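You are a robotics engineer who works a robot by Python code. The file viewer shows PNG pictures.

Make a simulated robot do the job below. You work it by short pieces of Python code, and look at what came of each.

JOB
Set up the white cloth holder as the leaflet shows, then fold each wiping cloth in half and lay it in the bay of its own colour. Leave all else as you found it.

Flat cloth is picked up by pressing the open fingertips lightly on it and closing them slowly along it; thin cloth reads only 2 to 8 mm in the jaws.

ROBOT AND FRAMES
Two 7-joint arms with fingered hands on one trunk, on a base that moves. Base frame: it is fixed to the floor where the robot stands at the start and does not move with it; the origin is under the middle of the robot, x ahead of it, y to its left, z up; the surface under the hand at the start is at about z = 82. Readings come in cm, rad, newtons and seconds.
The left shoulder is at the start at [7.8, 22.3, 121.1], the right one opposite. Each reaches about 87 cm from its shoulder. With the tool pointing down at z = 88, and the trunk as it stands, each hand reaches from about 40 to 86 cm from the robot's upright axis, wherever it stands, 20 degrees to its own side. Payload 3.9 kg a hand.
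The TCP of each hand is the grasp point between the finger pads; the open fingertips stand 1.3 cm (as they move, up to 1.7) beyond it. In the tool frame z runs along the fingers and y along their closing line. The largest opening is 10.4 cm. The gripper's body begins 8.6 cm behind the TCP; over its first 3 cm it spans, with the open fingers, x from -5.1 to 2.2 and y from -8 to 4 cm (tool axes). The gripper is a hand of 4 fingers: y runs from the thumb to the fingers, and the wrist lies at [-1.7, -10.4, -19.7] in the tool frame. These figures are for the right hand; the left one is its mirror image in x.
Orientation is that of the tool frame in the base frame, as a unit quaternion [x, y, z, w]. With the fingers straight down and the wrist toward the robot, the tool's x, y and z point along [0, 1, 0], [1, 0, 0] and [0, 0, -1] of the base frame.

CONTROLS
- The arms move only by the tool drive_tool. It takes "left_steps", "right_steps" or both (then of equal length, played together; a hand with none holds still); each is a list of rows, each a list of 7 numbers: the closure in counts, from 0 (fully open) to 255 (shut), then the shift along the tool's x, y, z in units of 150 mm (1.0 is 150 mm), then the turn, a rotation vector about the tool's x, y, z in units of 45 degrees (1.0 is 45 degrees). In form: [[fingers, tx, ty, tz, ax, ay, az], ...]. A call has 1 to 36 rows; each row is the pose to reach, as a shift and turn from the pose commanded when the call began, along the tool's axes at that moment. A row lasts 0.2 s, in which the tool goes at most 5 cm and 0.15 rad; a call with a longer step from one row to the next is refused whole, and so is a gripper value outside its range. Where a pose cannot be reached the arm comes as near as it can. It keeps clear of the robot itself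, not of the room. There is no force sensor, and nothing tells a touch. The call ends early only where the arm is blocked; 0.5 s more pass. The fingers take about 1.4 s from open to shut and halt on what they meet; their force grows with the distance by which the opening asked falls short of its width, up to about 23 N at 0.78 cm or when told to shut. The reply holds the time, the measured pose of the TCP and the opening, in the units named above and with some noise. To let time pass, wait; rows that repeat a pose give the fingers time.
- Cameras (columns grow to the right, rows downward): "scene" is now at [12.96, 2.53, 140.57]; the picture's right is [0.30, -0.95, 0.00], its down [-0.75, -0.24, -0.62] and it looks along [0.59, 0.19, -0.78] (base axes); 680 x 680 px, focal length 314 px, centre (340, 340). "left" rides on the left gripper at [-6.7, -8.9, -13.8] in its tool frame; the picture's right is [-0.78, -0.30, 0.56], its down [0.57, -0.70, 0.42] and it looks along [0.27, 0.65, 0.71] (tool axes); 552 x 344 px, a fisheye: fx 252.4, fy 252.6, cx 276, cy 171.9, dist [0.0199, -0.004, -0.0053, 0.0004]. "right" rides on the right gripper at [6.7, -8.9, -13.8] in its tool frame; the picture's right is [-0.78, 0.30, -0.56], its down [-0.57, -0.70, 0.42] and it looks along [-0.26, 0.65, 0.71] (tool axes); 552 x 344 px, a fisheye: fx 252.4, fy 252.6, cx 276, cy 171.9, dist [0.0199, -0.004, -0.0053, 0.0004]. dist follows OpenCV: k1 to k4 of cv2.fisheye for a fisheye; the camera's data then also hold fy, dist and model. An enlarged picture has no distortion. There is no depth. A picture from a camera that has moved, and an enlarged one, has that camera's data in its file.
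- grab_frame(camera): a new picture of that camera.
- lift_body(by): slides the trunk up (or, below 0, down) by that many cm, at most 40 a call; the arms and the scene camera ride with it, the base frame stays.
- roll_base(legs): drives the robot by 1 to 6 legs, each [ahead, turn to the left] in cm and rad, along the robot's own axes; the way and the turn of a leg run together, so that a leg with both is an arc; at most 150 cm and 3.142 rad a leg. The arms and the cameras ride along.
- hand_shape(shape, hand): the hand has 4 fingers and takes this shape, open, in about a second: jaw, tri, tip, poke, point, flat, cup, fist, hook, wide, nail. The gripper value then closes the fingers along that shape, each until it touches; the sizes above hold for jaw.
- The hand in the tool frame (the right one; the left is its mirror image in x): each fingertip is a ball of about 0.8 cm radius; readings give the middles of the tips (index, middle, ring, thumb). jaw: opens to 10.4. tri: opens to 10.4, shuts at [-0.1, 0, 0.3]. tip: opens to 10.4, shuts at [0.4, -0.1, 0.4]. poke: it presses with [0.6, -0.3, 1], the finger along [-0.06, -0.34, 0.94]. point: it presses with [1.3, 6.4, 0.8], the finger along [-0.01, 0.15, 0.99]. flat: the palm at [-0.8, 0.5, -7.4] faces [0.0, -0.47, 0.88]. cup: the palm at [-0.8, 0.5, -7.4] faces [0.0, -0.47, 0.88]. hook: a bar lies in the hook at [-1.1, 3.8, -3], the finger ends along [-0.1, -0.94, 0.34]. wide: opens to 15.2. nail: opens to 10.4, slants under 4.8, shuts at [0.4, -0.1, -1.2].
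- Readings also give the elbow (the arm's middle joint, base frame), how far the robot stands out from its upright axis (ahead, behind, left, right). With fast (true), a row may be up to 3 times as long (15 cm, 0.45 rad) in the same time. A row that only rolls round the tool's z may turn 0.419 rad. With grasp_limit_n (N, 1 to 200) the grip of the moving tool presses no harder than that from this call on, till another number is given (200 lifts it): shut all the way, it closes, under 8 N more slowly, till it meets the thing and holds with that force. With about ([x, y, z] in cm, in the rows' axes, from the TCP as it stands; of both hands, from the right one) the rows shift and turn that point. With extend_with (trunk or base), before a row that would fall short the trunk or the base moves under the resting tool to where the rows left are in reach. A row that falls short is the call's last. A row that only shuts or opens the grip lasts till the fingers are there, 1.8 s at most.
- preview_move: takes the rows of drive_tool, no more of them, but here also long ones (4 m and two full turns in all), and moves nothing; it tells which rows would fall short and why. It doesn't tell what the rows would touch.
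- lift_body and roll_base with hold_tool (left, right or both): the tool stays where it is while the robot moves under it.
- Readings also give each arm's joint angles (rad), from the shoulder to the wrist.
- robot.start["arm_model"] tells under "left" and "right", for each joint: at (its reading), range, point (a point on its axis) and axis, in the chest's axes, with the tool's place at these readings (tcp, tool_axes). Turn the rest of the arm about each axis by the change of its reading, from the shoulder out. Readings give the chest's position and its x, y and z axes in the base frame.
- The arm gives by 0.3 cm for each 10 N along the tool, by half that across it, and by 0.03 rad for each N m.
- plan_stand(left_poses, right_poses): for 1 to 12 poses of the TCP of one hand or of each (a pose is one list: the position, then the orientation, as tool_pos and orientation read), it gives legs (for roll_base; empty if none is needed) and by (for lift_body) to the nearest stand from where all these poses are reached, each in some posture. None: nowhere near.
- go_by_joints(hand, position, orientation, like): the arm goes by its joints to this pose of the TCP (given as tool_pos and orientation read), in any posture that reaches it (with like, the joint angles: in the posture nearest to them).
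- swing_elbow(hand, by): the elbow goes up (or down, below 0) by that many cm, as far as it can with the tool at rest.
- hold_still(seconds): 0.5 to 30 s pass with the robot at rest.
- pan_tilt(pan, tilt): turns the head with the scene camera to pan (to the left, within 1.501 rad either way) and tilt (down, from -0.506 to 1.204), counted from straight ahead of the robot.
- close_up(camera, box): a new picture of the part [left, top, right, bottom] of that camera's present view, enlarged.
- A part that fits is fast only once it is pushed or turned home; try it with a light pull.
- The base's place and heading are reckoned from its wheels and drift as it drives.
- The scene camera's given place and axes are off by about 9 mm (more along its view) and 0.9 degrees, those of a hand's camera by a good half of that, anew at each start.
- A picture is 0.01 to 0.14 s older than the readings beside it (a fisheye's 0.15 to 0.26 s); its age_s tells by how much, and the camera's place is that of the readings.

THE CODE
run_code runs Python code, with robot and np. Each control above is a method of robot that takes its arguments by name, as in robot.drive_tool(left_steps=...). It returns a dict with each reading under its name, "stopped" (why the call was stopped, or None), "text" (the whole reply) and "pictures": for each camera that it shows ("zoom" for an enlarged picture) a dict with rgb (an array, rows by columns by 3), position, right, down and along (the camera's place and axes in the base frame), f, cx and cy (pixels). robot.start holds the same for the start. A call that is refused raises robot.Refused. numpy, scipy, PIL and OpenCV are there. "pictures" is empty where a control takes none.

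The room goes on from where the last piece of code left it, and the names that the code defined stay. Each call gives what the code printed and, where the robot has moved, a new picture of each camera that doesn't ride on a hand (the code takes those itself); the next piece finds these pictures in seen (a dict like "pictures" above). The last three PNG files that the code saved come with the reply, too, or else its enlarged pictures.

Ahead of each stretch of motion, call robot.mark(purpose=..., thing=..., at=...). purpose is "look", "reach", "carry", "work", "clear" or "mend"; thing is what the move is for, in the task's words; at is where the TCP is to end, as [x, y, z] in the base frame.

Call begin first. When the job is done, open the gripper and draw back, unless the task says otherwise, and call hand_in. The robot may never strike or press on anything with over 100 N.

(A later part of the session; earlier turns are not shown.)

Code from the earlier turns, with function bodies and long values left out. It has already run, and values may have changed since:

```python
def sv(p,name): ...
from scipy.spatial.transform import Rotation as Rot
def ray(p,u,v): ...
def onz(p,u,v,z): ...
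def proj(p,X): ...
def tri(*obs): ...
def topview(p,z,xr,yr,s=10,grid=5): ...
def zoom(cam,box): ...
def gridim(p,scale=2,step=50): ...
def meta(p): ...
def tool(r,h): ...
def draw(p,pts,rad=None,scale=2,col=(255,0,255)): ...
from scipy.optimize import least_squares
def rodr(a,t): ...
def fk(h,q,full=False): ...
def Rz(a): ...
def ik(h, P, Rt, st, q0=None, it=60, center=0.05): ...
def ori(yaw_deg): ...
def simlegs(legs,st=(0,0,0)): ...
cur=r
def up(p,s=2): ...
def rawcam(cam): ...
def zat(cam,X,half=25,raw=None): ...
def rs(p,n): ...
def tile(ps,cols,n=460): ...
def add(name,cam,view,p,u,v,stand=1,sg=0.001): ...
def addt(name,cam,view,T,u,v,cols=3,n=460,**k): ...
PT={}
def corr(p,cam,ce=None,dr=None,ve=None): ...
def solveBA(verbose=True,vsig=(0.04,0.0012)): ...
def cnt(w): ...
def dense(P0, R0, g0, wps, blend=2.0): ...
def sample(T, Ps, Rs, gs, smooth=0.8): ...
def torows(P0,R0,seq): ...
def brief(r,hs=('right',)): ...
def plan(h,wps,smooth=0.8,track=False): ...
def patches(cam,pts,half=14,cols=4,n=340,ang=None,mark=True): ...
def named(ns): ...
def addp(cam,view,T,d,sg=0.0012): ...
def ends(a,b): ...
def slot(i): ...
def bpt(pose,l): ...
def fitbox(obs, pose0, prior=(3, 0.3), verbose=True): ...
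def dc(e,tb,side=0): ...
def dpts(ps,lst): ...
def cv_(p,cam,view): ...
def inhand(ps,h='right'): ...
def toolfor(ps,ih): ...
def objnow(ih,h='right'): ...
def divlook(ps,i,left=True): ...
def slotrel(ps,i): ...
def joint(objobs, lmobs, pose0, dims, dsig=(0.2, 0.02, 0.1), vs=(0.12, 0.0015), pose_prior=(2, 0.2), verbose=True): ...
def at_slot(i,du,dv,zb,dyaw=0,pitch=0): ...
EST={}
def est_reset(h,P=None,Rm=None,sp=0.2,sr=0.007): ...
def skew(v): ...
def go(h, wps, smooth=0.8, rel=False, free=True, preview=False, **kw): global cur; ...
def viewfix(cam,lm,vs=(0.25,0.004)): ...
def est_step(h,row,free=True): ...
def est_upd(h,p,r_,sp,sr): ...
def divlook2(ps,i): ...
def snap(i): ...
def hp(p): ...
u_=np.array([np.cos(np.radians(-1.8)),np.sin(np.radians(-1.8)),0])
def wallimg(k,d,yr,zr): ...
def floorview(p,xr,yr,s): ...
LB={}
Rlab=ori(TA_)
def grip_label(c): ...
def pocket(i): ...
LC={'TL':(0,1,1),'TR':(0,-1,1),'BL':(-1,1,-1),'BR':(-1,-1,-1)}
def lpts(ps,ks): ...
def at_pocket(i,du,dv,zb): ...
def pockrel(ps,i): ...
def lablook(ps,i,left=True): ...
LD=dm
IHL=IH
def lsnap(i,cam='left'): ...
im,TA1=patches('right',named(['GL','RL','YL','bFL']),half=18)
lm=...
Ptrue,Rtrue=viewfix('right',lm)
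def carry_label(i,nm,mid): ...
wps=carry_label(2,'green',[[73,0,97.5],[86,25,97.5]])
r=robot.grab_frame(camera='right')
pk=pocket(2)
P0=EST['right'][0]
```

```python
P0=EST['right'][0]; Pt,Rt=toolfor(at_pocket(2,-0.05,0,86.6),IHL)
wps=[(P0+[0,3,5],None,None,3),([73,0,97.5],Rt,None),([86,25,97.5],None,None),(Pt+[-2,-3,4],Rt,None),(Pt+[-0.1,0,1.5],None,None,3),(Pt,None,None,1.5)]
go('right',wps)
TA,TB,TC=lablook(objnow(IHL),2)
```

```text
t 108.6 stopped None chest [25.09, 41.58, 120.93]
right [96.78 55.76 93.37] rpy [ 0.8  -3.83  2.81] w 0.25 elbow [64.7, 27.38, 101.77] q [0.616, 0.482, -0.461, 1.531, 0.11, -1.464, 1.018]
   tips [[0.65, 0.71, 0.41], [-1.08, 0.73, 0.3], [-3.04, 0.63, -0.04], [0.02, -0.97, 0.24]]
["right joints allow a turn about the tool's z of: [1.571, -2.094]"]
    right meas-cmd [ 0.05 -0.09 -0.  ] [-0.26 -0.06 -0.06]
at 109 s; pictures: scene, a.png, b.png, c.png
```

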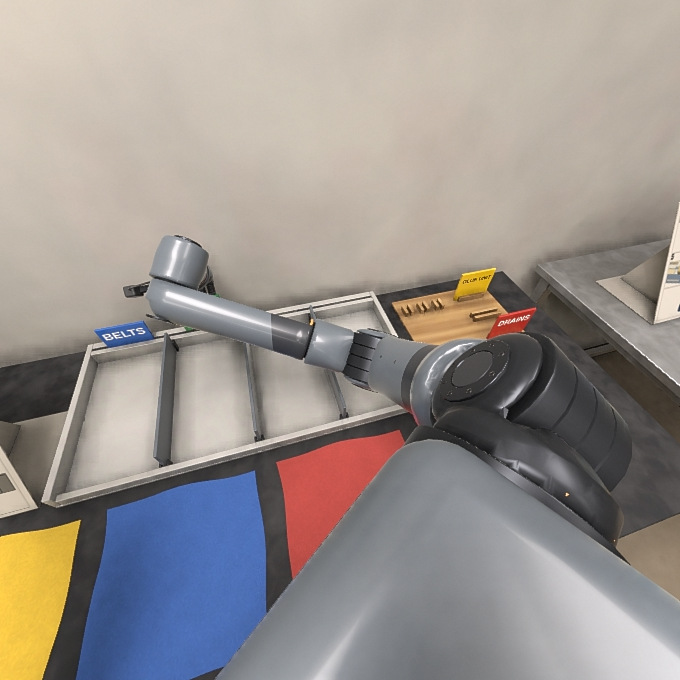

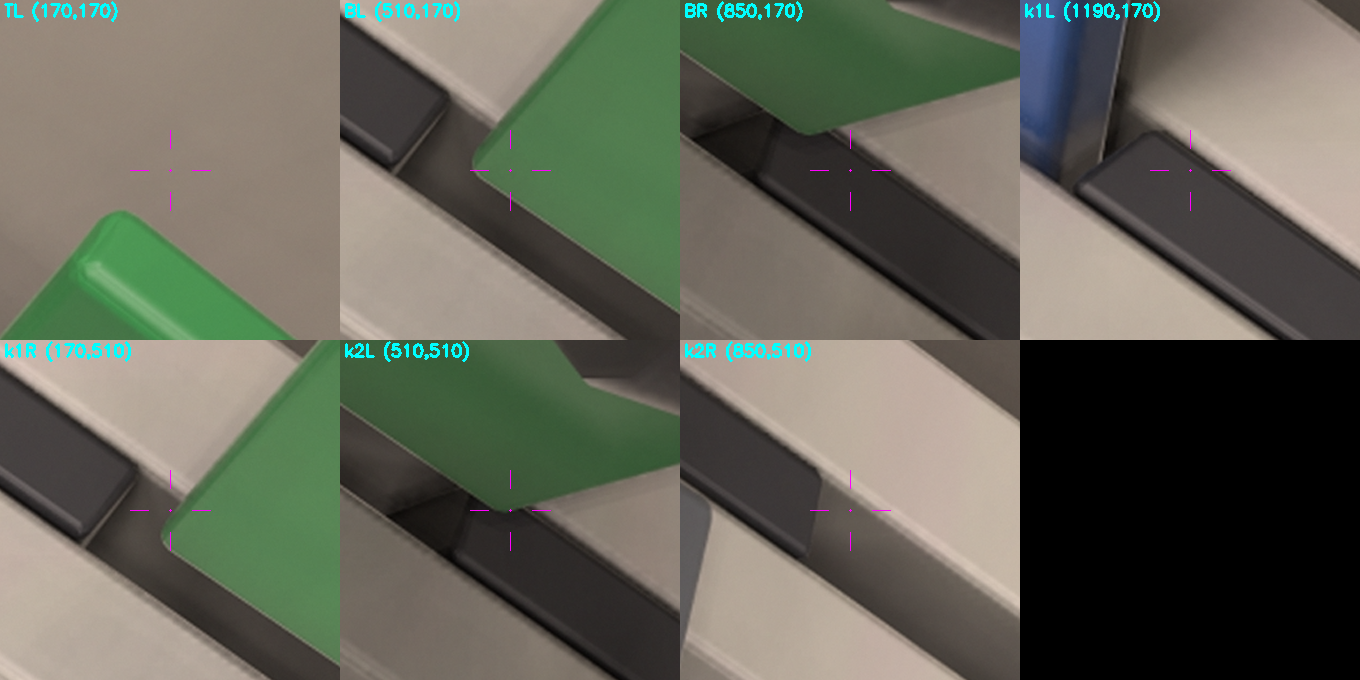

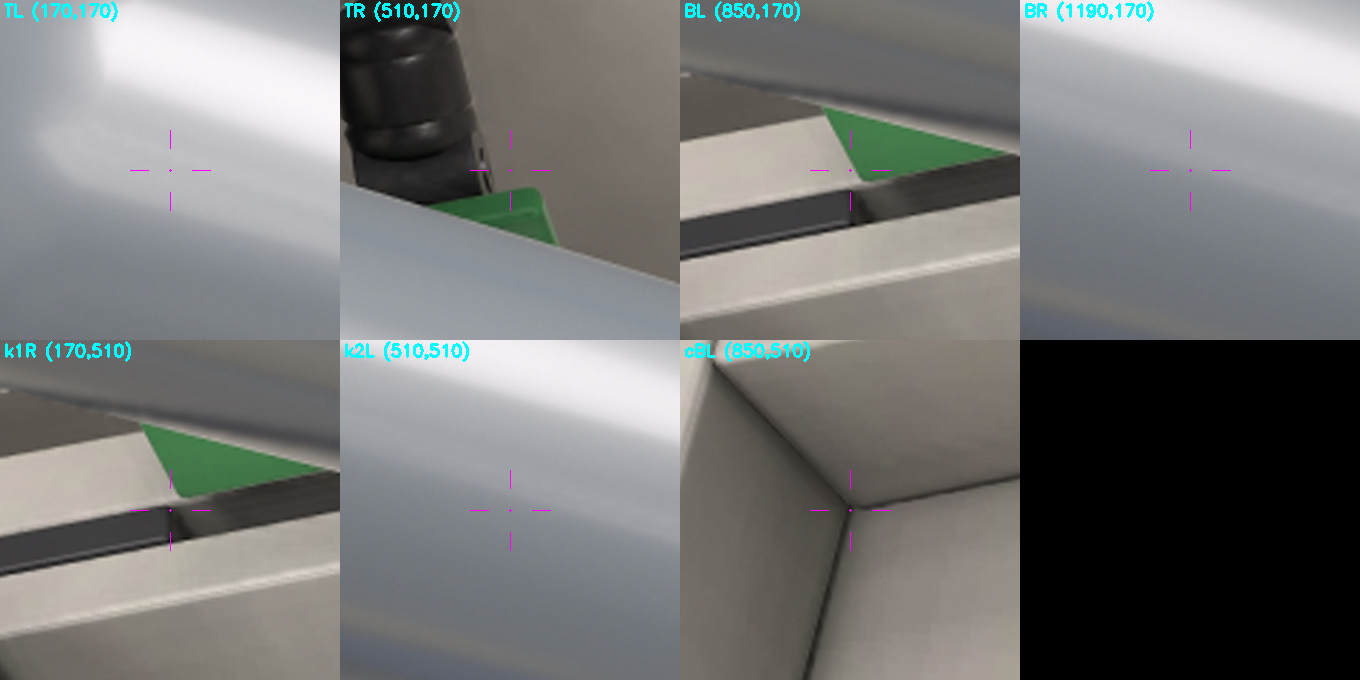

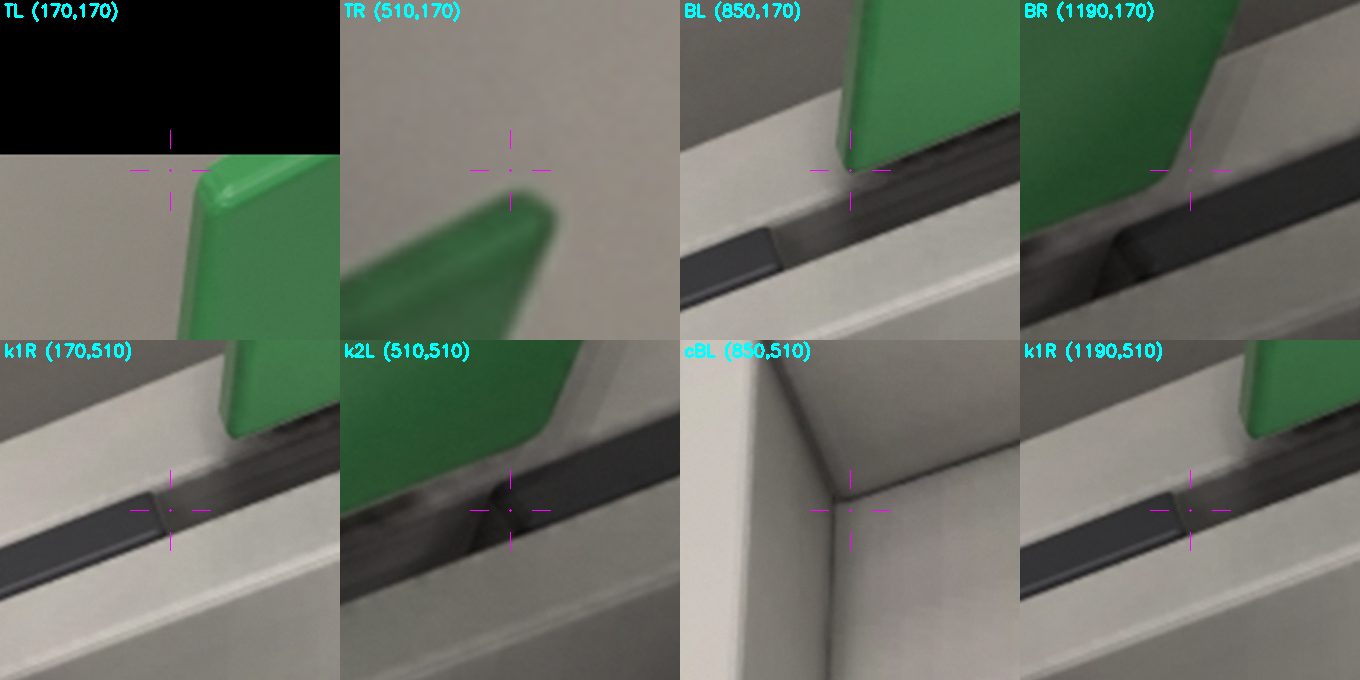

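```python
oo=[('right',TA['TL'],96,233,LC['TL']),('right',TA['BL'],470,170,LC['BL']),('right',TA['BR'],807,137,LC['BR']),
('scene',TC['BL'],862,184,LC['BL']),('scene',TC['TR'],543,198,LC['TR']),('left',TB['TL'],203,185,LC['TL']),('left',TB['TR'],543,200,LC['TR']),('left',TB['BL'],849,175,LC['BL']),('left',TB['BR'],1162,181,LC['BR'])]
lo=[('right',TA['k1R'],140,468,PT['k1R']),('right',TA['k2R'],823,473,PT['k2R']),('right',TA['k1L'],1153,128,PT['k1L']),('right',TA['k2L'],453,556,PT['k2L']-0.7*u_),('right',TA['k1R'],82,540,PT['k1R']-0.7*u_),
('scene',TC['k1R'],170,506,PT['k1R']),('scene',TC['cBL'],850,508,PT['cBL']),
('left',TB['k1R'],1172,492,PT['k1R']),('left',TB['cBL'],837,500,PT['cBL']),('left',TB['k2L'],495,484,PT['k2L'])]
ps1,dm=joint(oo,lo,objnow(IHL),LD,dsig=(0.03,0.04,0.06)); pockrel(ps1,2)
IH=inhand(ps1)
go('right',[(*toolfor(at_pocket(2,0,0,85.95),IH),None,0.4)],smooth=0.5,rel=True)
TA,TB,TC=lablook(at_pocket(2,0,0,85.95),2)
```

```text
pose [96.7  55.87 90.75] [ 0.86 -2.64 -0.16] dims [0.55 9.93 8.88]
  res [0.02 0.03 0.01 0.01 0.02 0.03 0.   0.01 0.01 0.04 0.03 0.03 0.03 0.01 0.01 0.01 0.01 0.02 0.02]
  sd [0.05 0.02 0.05] [0.15 0.38 0.23] [0.03 0.02 0.04]
  ve {'left': (array([0.16, 0.11, 0.03]), array([-0.01,  0.01,  0.09])), 'right': (array([0.22, 0.26, 0.01]), array([-0.08,  0.04, -0.02])), 'scene': (array([-0.03,  0.03,  0.03]), array([-0.02,  0.01,  0.01]))}
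L du -0.16 dv 4.76 z 86.39
R du 0.13 dv -5.17 z 86.24
t 109.6 stopped None chest [25.1, 41.59, 120.93]
right [97.25 56.23 92.94] rpy [ 0.39 -1.38  1.13] w 0.2 elbow [65.15, 28.59, 102.37] q [0.661, 0.461, -0.457, 1.461, 0.133, -1.491, 1.023]
   tips [[0.65, 0.71, 0.41], [-1.12, 0.55, 0.27], [-3.04, 0.63, -0.04], [0.02, -0.97, 0.24]]
["right joints allow a turn about the tool's z of: [1.396, -2.094]"]
    right meas-cmd [ 0.16  0.08 -0.06] [ 0.09 -0.28 -0.1 ]
at 110 s; pictures: scene, a.png, b.png, c.png
```

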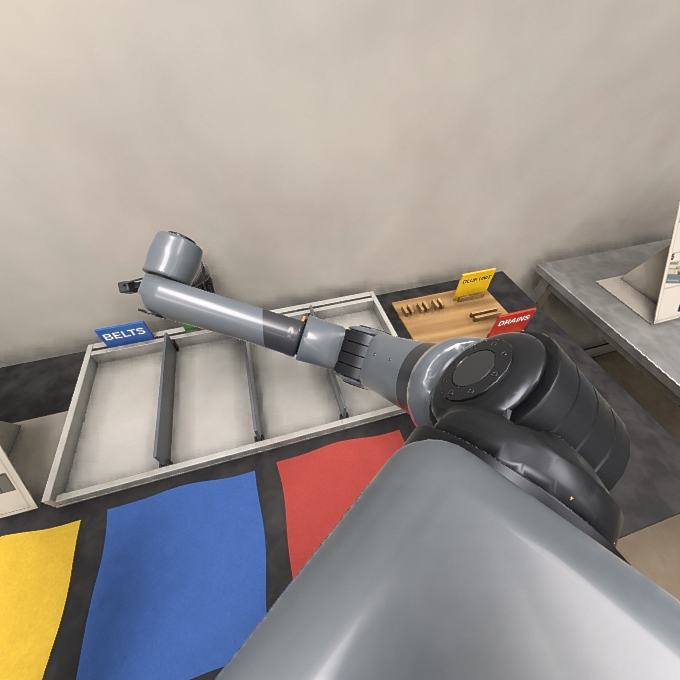

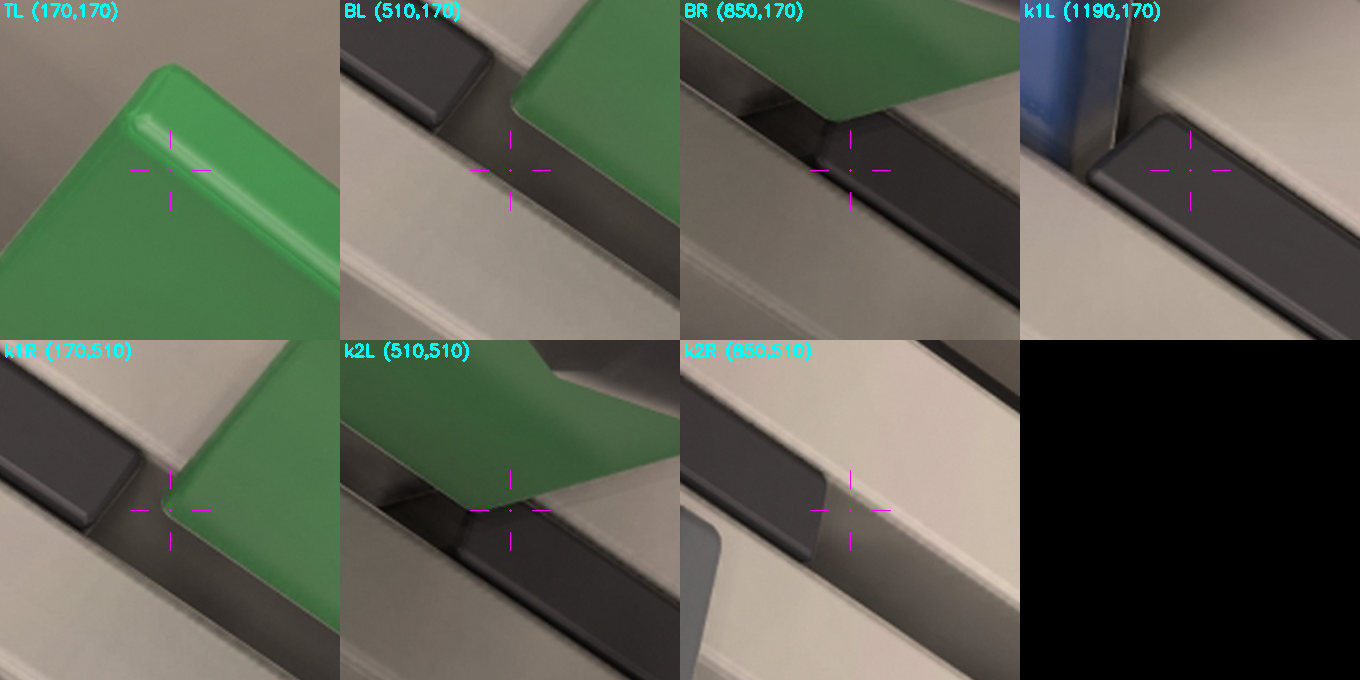

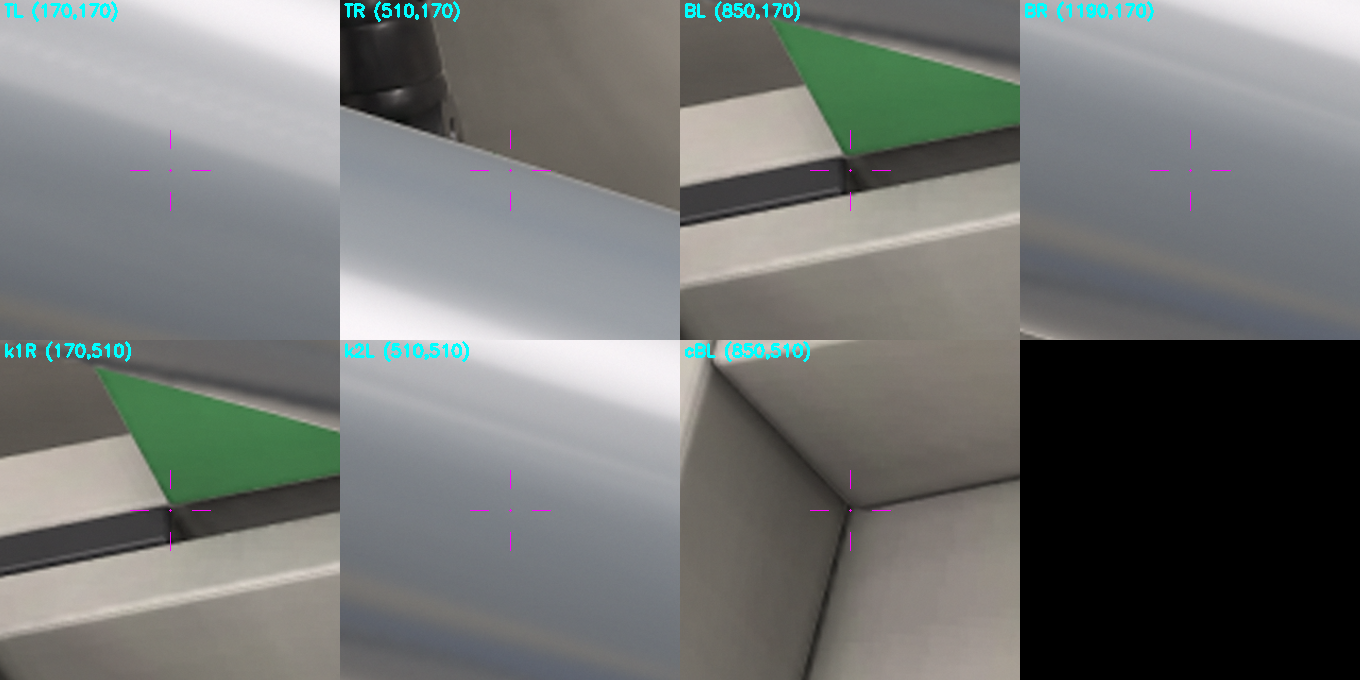

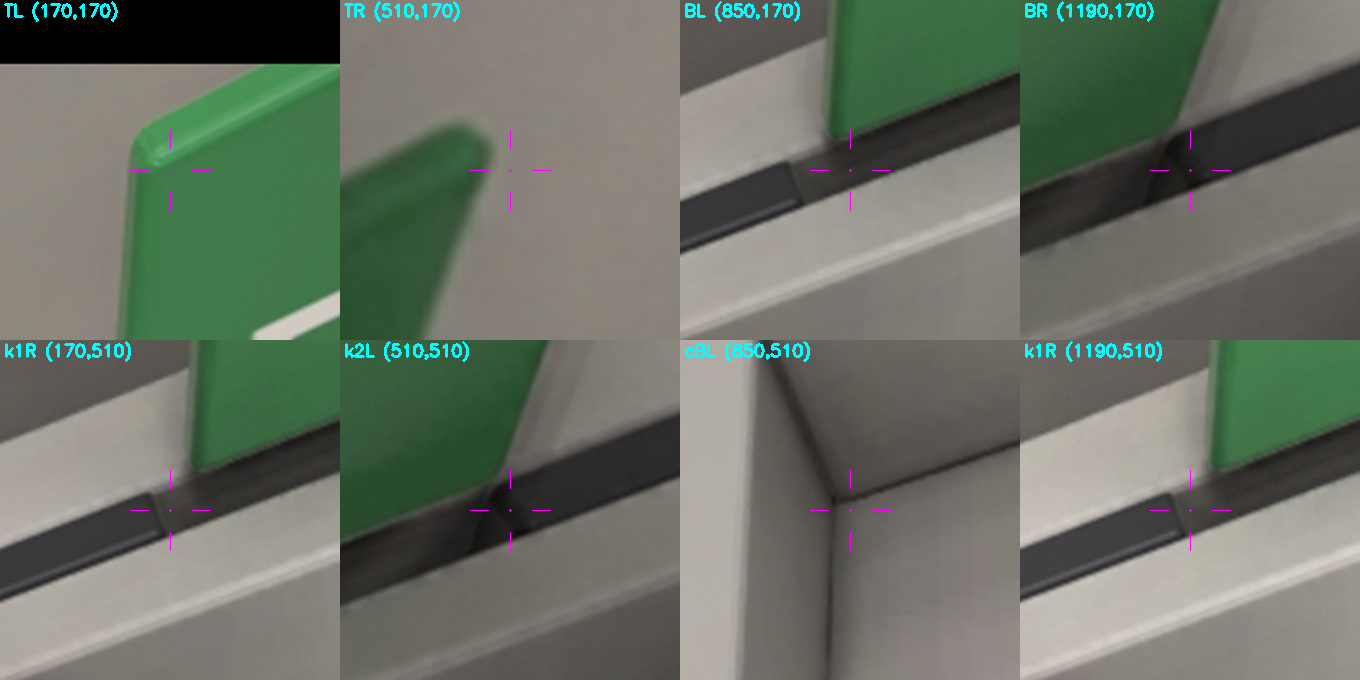

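```python
oo=[('right',TA['TL'],145,87,LC['TL']),('right',TA['BL'],508,107,LC['BL']),('right',TA['BR'],835,123,LC['BR']),
('scene',TC['BL'],848,157,LC['BL']),('left',TB['TL'],139,142,LC['TL']),('left',TB['TR'],479,133,LC['TR']),('left',TB['BL'],834,141,LC['BL']),('left',TB['BR'],1173,125,LC['BR'])]
lo=[('right',TA['k1R'],144,458,PT['k1R']),('right',TA['k2R'],828,477,PT['k2R']),('right',TA['k1L'],1167,111,PT['k1L']),('right',TA['k2L'],456,553,PT['k2L']-0.7*u_),('right',TA['k1R'],86,530,PT['k1R']-0.7*u_),
('scene',TC['k1R'],170,506,PT['k1R']),('scene',TC['cBL'],850,508,PT['cBL']),
('left',TB['k1R'],1171,493,PT['k1R']),('left',TB['cBL'],837,500,PT['cBL']),('left',TB['k2L'],494,486,PT['k2L'])]
ps1,dm=joint(oo,lo,at_pocket(2,0,0,85.95),LD,dsig=(0.03,0.04,0.06)); pockrel(ps1,2)
IH=inhand(ps1)
go('right',[(*toolfor(at_pocket(2,0,0,85.9),IH),None,0.25),(*toolfor(at_pocket(2,0,0,85.0),IH),None,0.35)],smooth=0.4,rel=True,free=False)
TA,TB,TC=lablook(at_pocket(2,0,0,85.0),2,left=False)
```

```text
pose [96.99 56.16 90.47] [-0.42 -0.47 -2.39] dims [0.55 9.91 8.87]
  res [0.01 0.04 0.02 0.03 0.02 0.02 0.03 0.04 0.04 0.02 0.04 0.04 0.03 0.02 0.01 0.01 0.01 0.02]
  sd [0.05 0.03 0.05] [0.18 0.45 0.27] [0.03 0.03 0.05]
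  ve {'left': (array([0.14, 0.1 , 0.01]), array([-0.02,  0.01,  0.09])), 'right': (array([0.16, 0.34, 0.04]), array([-0.02,  0.02, -0.15])), 'scene': (array([ 0.02,  0.02, -0.01]), array([-0.02,  0.  ,  0.02]))}
L du 0.15 dv 4.94 z 85.99
R du 0.05 dv -4.99 z 86.07
t 110.8 stopped None chest [25.09, 41.57, 120.93]
right [97.18 56.19 92.01] rpy [ 0.64 -0.66  1.78] w 0.2 elbow [64.67, 28.3, 102.1] q [0.649, 0.457, -0.457, 1.449, 0.141, -1.468, 1.016]
   tips [[0.65, 0.71, 0.41], [-1.12, 0.55, 0.27], [-3.04, 0.63, -0.04], [0.02, -0.97, 0.24]]
["right joints allow a turn about the tool's z of: [1.396, -1.92]"]
    right meas-cmd [0.12 0.07 0.04] [-0.12  0.01 -0.02]
at 111 s; pictures: scene, a.png, b.png
```

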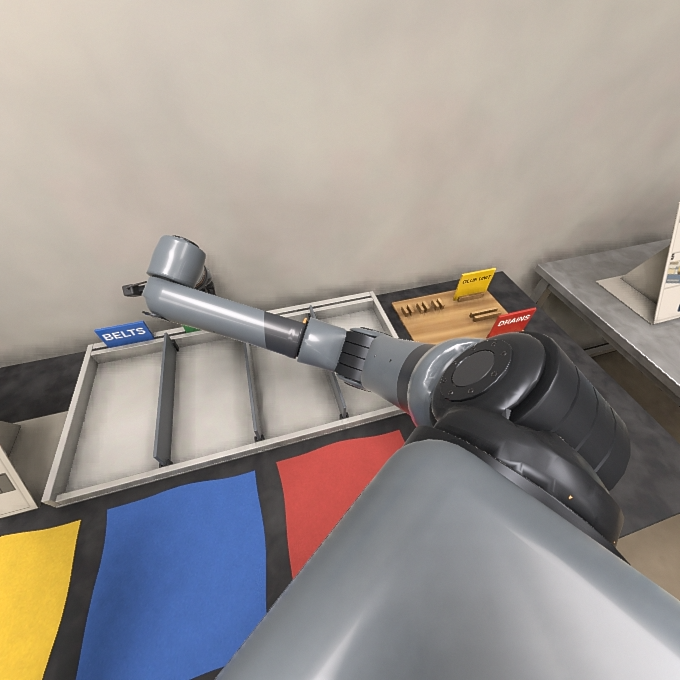

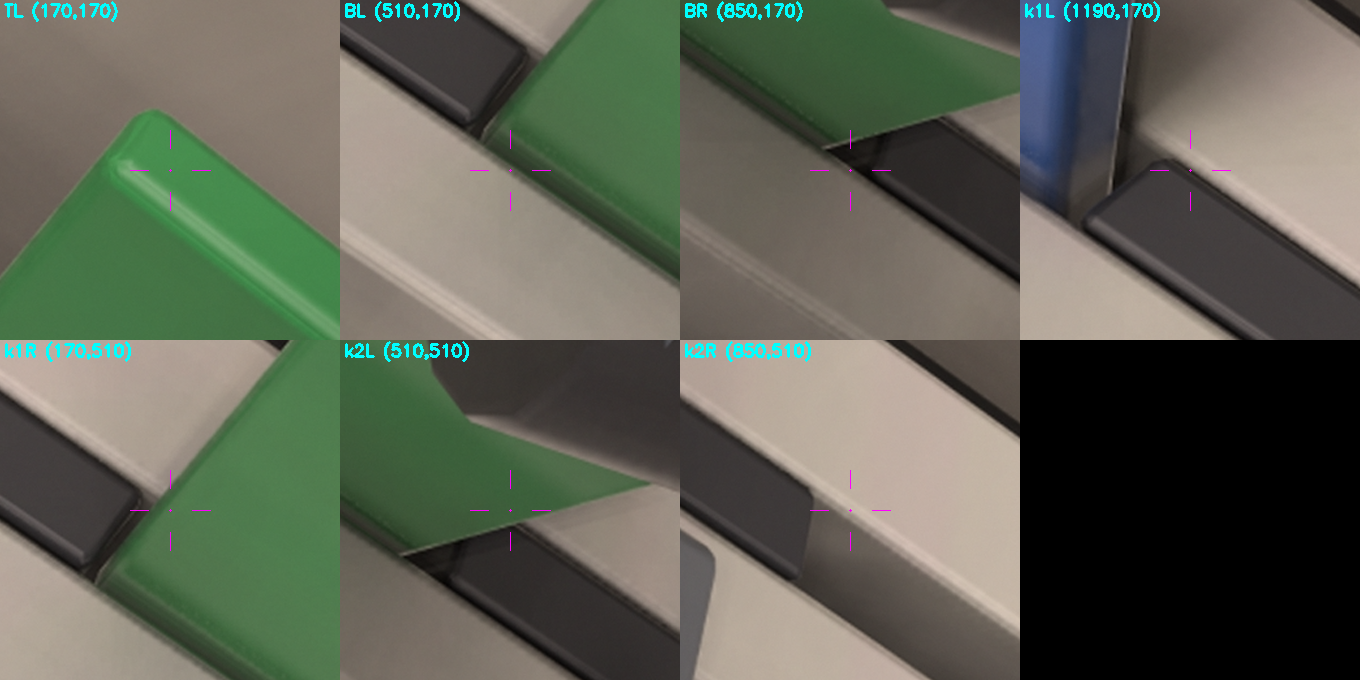

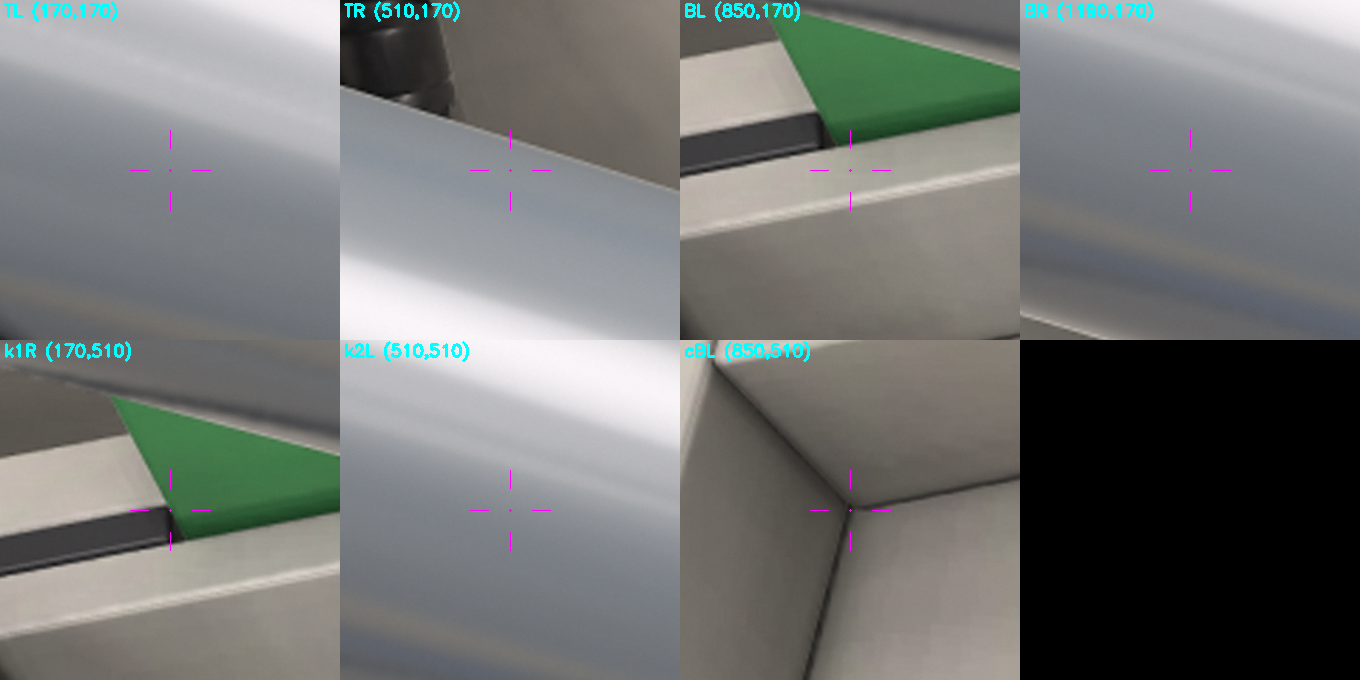

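```python
def press_release(nm):
    P=EST['right'][0]
    robot.mark(purpose='work',thing=nm+' label',at=[float(P[0]),float(P[1]),float(P[2]-2.7)])
    go('right',[(P+[0,0,-3.15],None,None,0.7)],smooth=0.4,free=False)
    P=EST['right'][0]
    return [(P+[0,0,0.4],None,None,0.4),(P+[0,0,0.45],None,cnt(2.0),0.1),(P+[0,0,5],None,None,2.5)],P
def mean_ih(*ihs): return (np.mean([i[0] for i in ihs],0),Rot.from_matrix([i[1] for i in ihs]).mean().as_matrix())
IHL=mean_ih(IHL,IH)
w,P=press_release('green'); c=LB['yellow']
robot.mark(purpose='reach',thing='yellow label',at=[float(c[0]),float(c[1]),89.5])
wps=w+[(P+[-3,-5,7.5],None,cnt(2.3)),([c[0],c[1]+6,96.5],Rlab,None),([c[0],c[1],94.3],Rlab,None,3)]
go('right',wps,preview=True); go('right',wps)
im,TA1=patches('right',named(['YL','RL','k4L','bFL']),half=18)
im2=lsnap(2,'scene'); sv(np.vstack([im,im2]),'a.png')
```

```text
t 112.6 stopped None chest [24.86, 41.55, 121.09]
right [97.13 56.28 89.19] rpy [ 0.88 -1.07  1.61] w 0.21 elbow [64.29, 27.81, 101.64] q [0.625, 0.456, -0.49, 1.414, 0.126, -1.403, 1.049]
   tips [[0.65, 0.68, 0.24], [-1.12, 0.55, 0.27], [-3.04, 0.63, -0.04], [0.02, -0.97, 0.24]]
["right joints allow a turn about the tool's z of: [1.222, -1.92]"]
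    right meas-cmd [0.07 0.16 0.37] [ 0.13 -0.39 -0.18]
26 every row is in reach
t 118.0 stopped None chest [25.02, 41.53, 121.0]
right [ 90.   -14.2   94.27] rpy [-0.16 -0.   -1.62] w 2.44 elbow [49.81, 1.49, 106.36] q [-0.318, 0.935, 0.915, 1.354, 1.0, -1.253, -0.257]
   tips [[0.84, 1.89, 0.51], [-1.16, 1.9, 0.36], [-3.05, 1.91, 0.0], [-0.03, -2.06, 0.23]]
["right joints allow a turn about the tool's z of: [2.443, -0.698]"]
    right meas-cmd [-0.14  0.09 -0.03] [-0.16  0.    0.18]
at 118 s; pictures: scene, a.png
```

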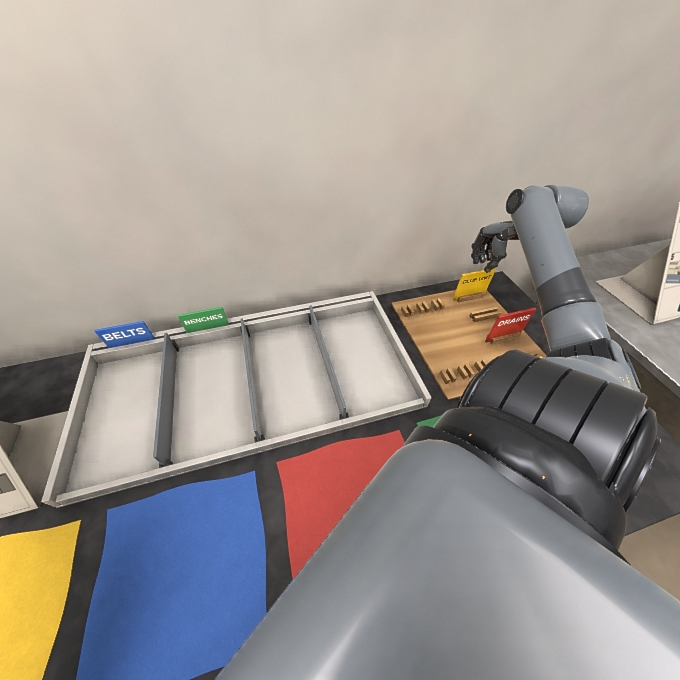

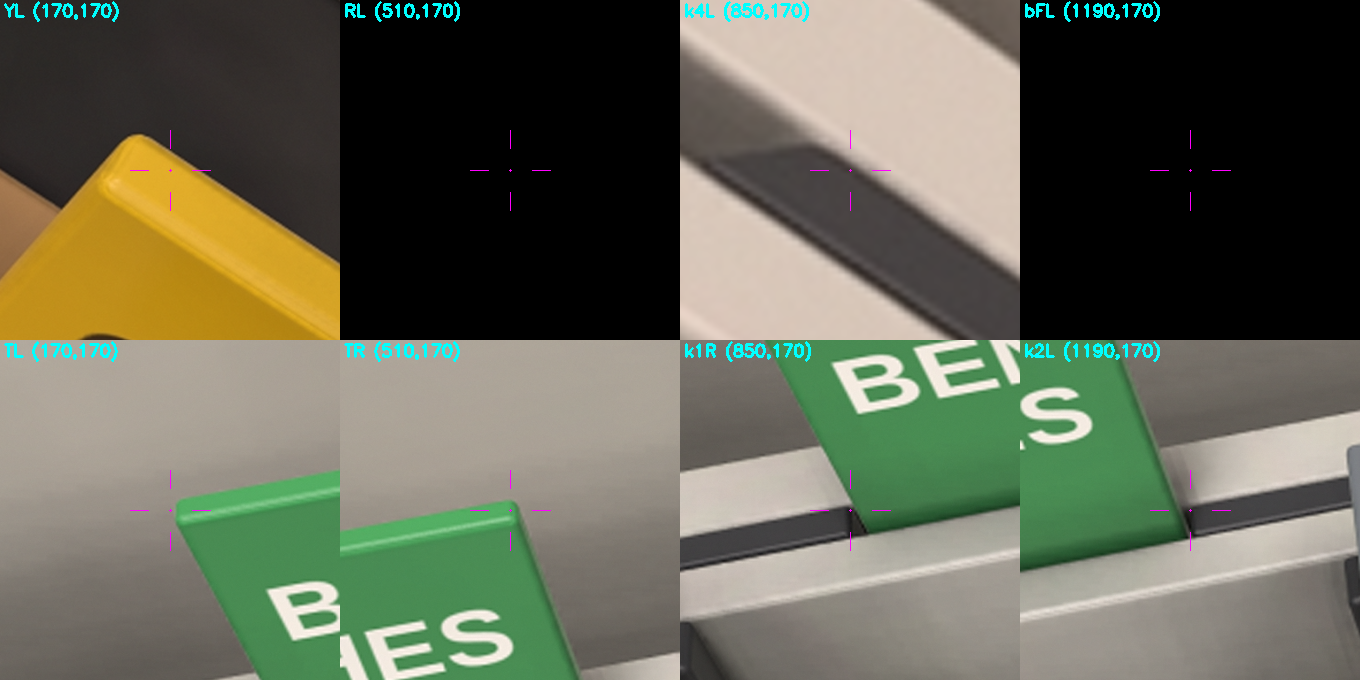

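```python
def grip_label(c):
    go('right',[([c[0],c[1],89.5],Rlab,None,2),([c[0],c[1],89.5],Rlab,cnt(1.2),1),([c[0],c[1],89.5],Rlab,255,1),([c[0],c[1],89.6],Rlab,255,0.1)],smooth=0.6,free=False)
grip_label(LB['yellow']+[0.0,0.1,0])
assert cur['right_gripper_width']>0.1
wps=carry_label(3,'yellow',[[91,15,97.5]])
go('right',wps,preview=True); go('right',wps)
TA,TB,TC=lablook(objnow(IHL),3,left=False)
```

```text
t 121.4 stopped None chest [25.06, 41.5, 121.0]
right [ 90.02 -14.23  89.58] rpy [-0.08 -0.08 -1.78] w 0.15 elbow [49.48, 2.92, 104.99] q [-0.295, 0.885, 0.864, 1.302, 0.977, -1.166, -0.297]
   tips [[0.75, 0.6, 0.31], [-1.06, 0.63, 0.43], [-2.96, 0.53, 0.1], [0.03, -1.07, 0.16]]
["right joints allow a turn about the tool's z of: [2.269, -0.698]"]
    right meas-cmd [-0.12 -0.04 -0.02] [-0.08 -0.08  0.02]
21 every row is in reach
t 125.9 stopped None chest [25.03, 41.54, 121.01]
right [96.19 39.04 93.39] rpy [ 1.01 -2.37  2.25] w 0.14 elbow [59.78, 15.61, 100.18] q [0.257, 0.693, -0.155, 1.852, 0.265, -1.447, 0.829]
   tips [[0.72, 0.7, 0.38], [-1.1, 0.53, 0.44], [-3.02, 0.33, -0.06], [-0.01, -0.97, 0.14]]
["right joints allow a turn about the tool's z of: [2.618, -3.665]"]
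    right meas-cmd [-0.21  0.    0.04] [ 0.05 -0.01 -0.03]
at 126 s; pictures: scene, a.png, b.png
```

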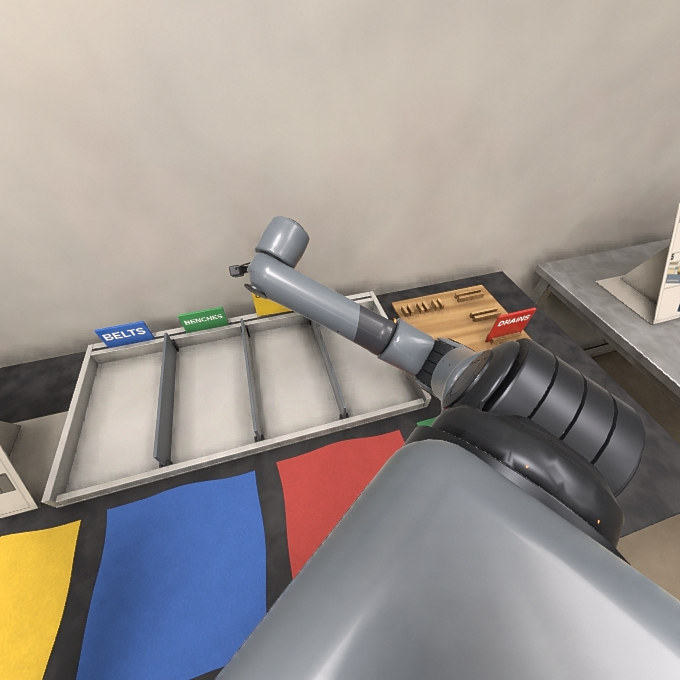

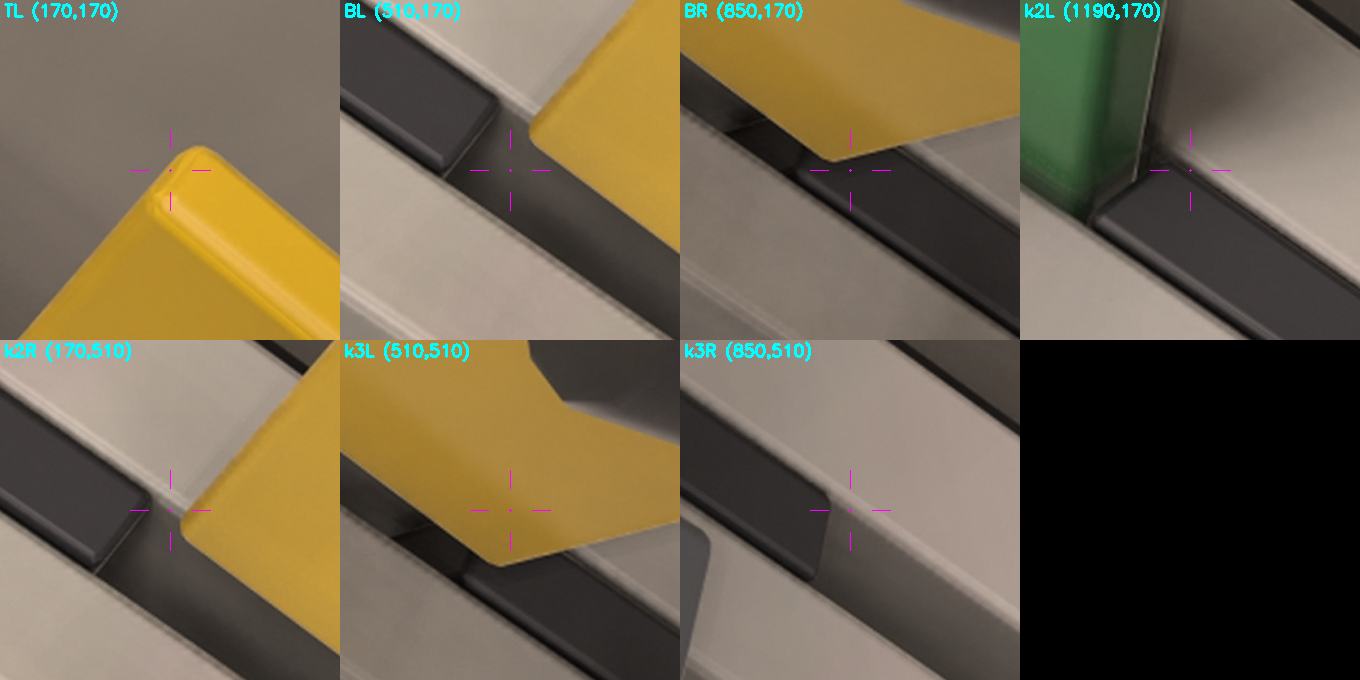

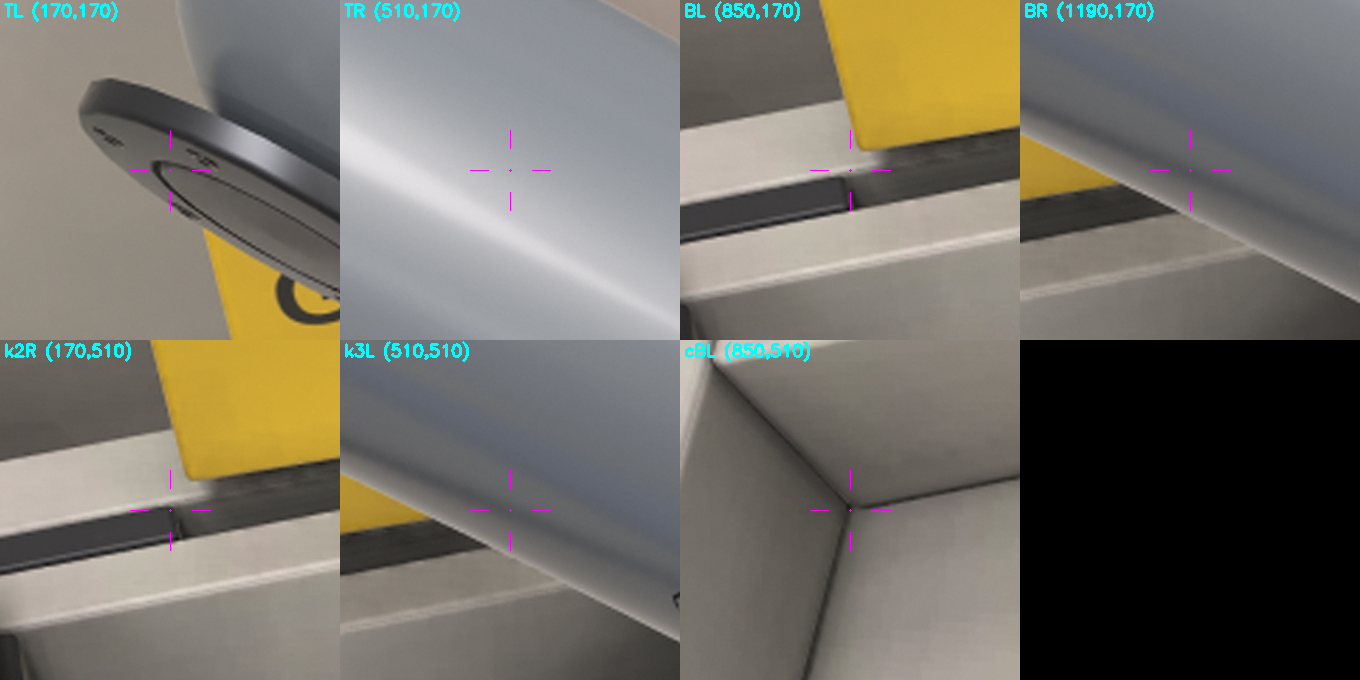

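```python
def joint2(objobs,lmobs,edges,pose0,dims,dsig=(0.03,0.03,0.04),vs=(0.15,0.0015),pose_prior=(2,0.1)):
    cams=sorted({o[0] for o in objobs+lmobs+edges}); dims=np.array(dims,float)
    def un(x): return (pose0[0]+x[:3],Rot.from_rotvec(x[3:6]).as_matrix()@pose0[1]),dims+x[6:9],{c:x[9+6*i:15+6*i] for i,c in enumerate(cams)}
    def res(x):
        ps,dm,ve=un(x); r=[]
        for o in objobs:
            og,d=ray(corr(o[1],o[0],ve=ve[o[0]]),o[2],o[3]); w=bpt(ps,np.array(o[4])*dm/2)-og; r.append((w-d*(w@d))/0.035)
        for o in lmobs:
            og,d=ray(corr(o[1],o[0],ve=ve[o[0]]),o[2],o[3]); w=o[4]-og; r.append((w-d*(w@d))/0.035)
        for o in edges:
            og,d=ray(corr(o[1],o[0],ve=ve[o[0]]),o[2],o[3]); a_=bpt(ps,np.array(o[4])*dm/2); b_=bpt(ps,np.array(o[5])*dm/2); n=np.cross(d,b_-a_); n/=np.linalg.norm(n); r.append([(a_-og)@n/0.035,0,0])
        r+=[x[:3]/pose_prior[0],x[3:6]/pose_prior[1],x[6:9]/dsig]+[ve[c]/np.repeat(vs,3) for c in cams]
        return np.concatenate(r)
    s=least_squares(res,np.zeros(9+6*len(cams))); ps,dm,ve=un(s.x); r=res(s.x)
    print('pose',ps[0],Rot.from_matrix(ps[1]).as_euler('xyz',degrees=True),'dims',dm)
    print('  res',np.array([np.linalg.norm(r[3*i:3*i+3])*0.035 for i in range(len(objobs)+len(lmobs)+len(edges))]))
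    sd=np.sqrt(np.diag(np.linalg.inv(s.jac.T@s.jac))); print('  sd',sd[:3],np.degrees(sd[3:6]))
    return ps
EB=((-1,1,-1),(-1,-1,-1)); EL=((-1,1,-1),(-1,1,1)); ER=((-1,-1,-1),(-1,-1,1))
oo=[('right',TA['TL'],171,168,LC['TL']),('right',TA['BL'],527,135,LC['BL']),('right',TA['BR'],832,164,LC['BR']),('scene',TC['BL'],859,152,LC['BL'])]
lo=[('right',TA['k2R'],154,497,PT['k2R']),('right',TA['k3R'],831,498,PT['k3R']),('right',TA['k3L'],461,581,PT['k3L']-0.7*u_),('right',TA['k2R'],96,569,PT['k2R']-0.7*u_),('right',TA['k2L'],1091,221,PT['k2L']-0.7*u_),
('scene',TC['k2R'],173,506,PT['k2R']),('scene',TC['cBL'],850,508,PT['cBL'])]
ed=[('scene',TC['BR'],1110,184,*EB),('scene',TC['TL'],204,235,*EL),('right',TA['BR'],1015,114,*ER)]
ps1=joint2(oo,lo,ed,objnow(IHL),LD); pockrel(ps1,3)
```

```text
pose [96.23 39.02 90.87] [ 0.42 -1.35 -3.6 ] dims [0.55 9.93 8.88]
  res [0.01 0.01 0.01 0.   0.04 0.02 0.03 0.01 0.01 0.   0.01 0.   0.01 0.01]
  sd [0.06 0.03 0.08] [0.22 0.44 0.29]
L du 0.11 dv 4.86 z 86.46
R du -0.20 dv -5.07 z 86.39
at 126 s; pictures: none, as the robot has not moved
```

```python
IH=inhand(ps1)
go('right',[(*toolfor(at_pocket(3,0,0,85.92),IH),None,0.4)],smooth=0.5,rel=True)
TA,TB,TC=lablook(at_pocket(3,0,0,85.92),3,left=False)
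```

```text
t 127.0 stopped None chest [25.02, 41.54, 121.01]
right [96.55 39.04 93.03] rpy [ 0.53 -1.23  3.8 ] w 0.14 elbow [60.2, 16.03, 100.42] q [0.274, 0.696, -0.159, 1.822, 0.297, -1.44, 0.794]
   tips [[0.72, 0.7, 0.38], [-1.1, 0.53, 0.44], [-3.02, 0.33, -0.06], [-0.01, -0.97, 0.14]]
["right joints allow a turn about the tool's z of: [2.443, -2.618]"]
    right meas-cmd [-0.04 -0.15  0.18] [-0.14 -0.28 -0.29]
at 127 s; pictures: scene, a.png, b.png
```

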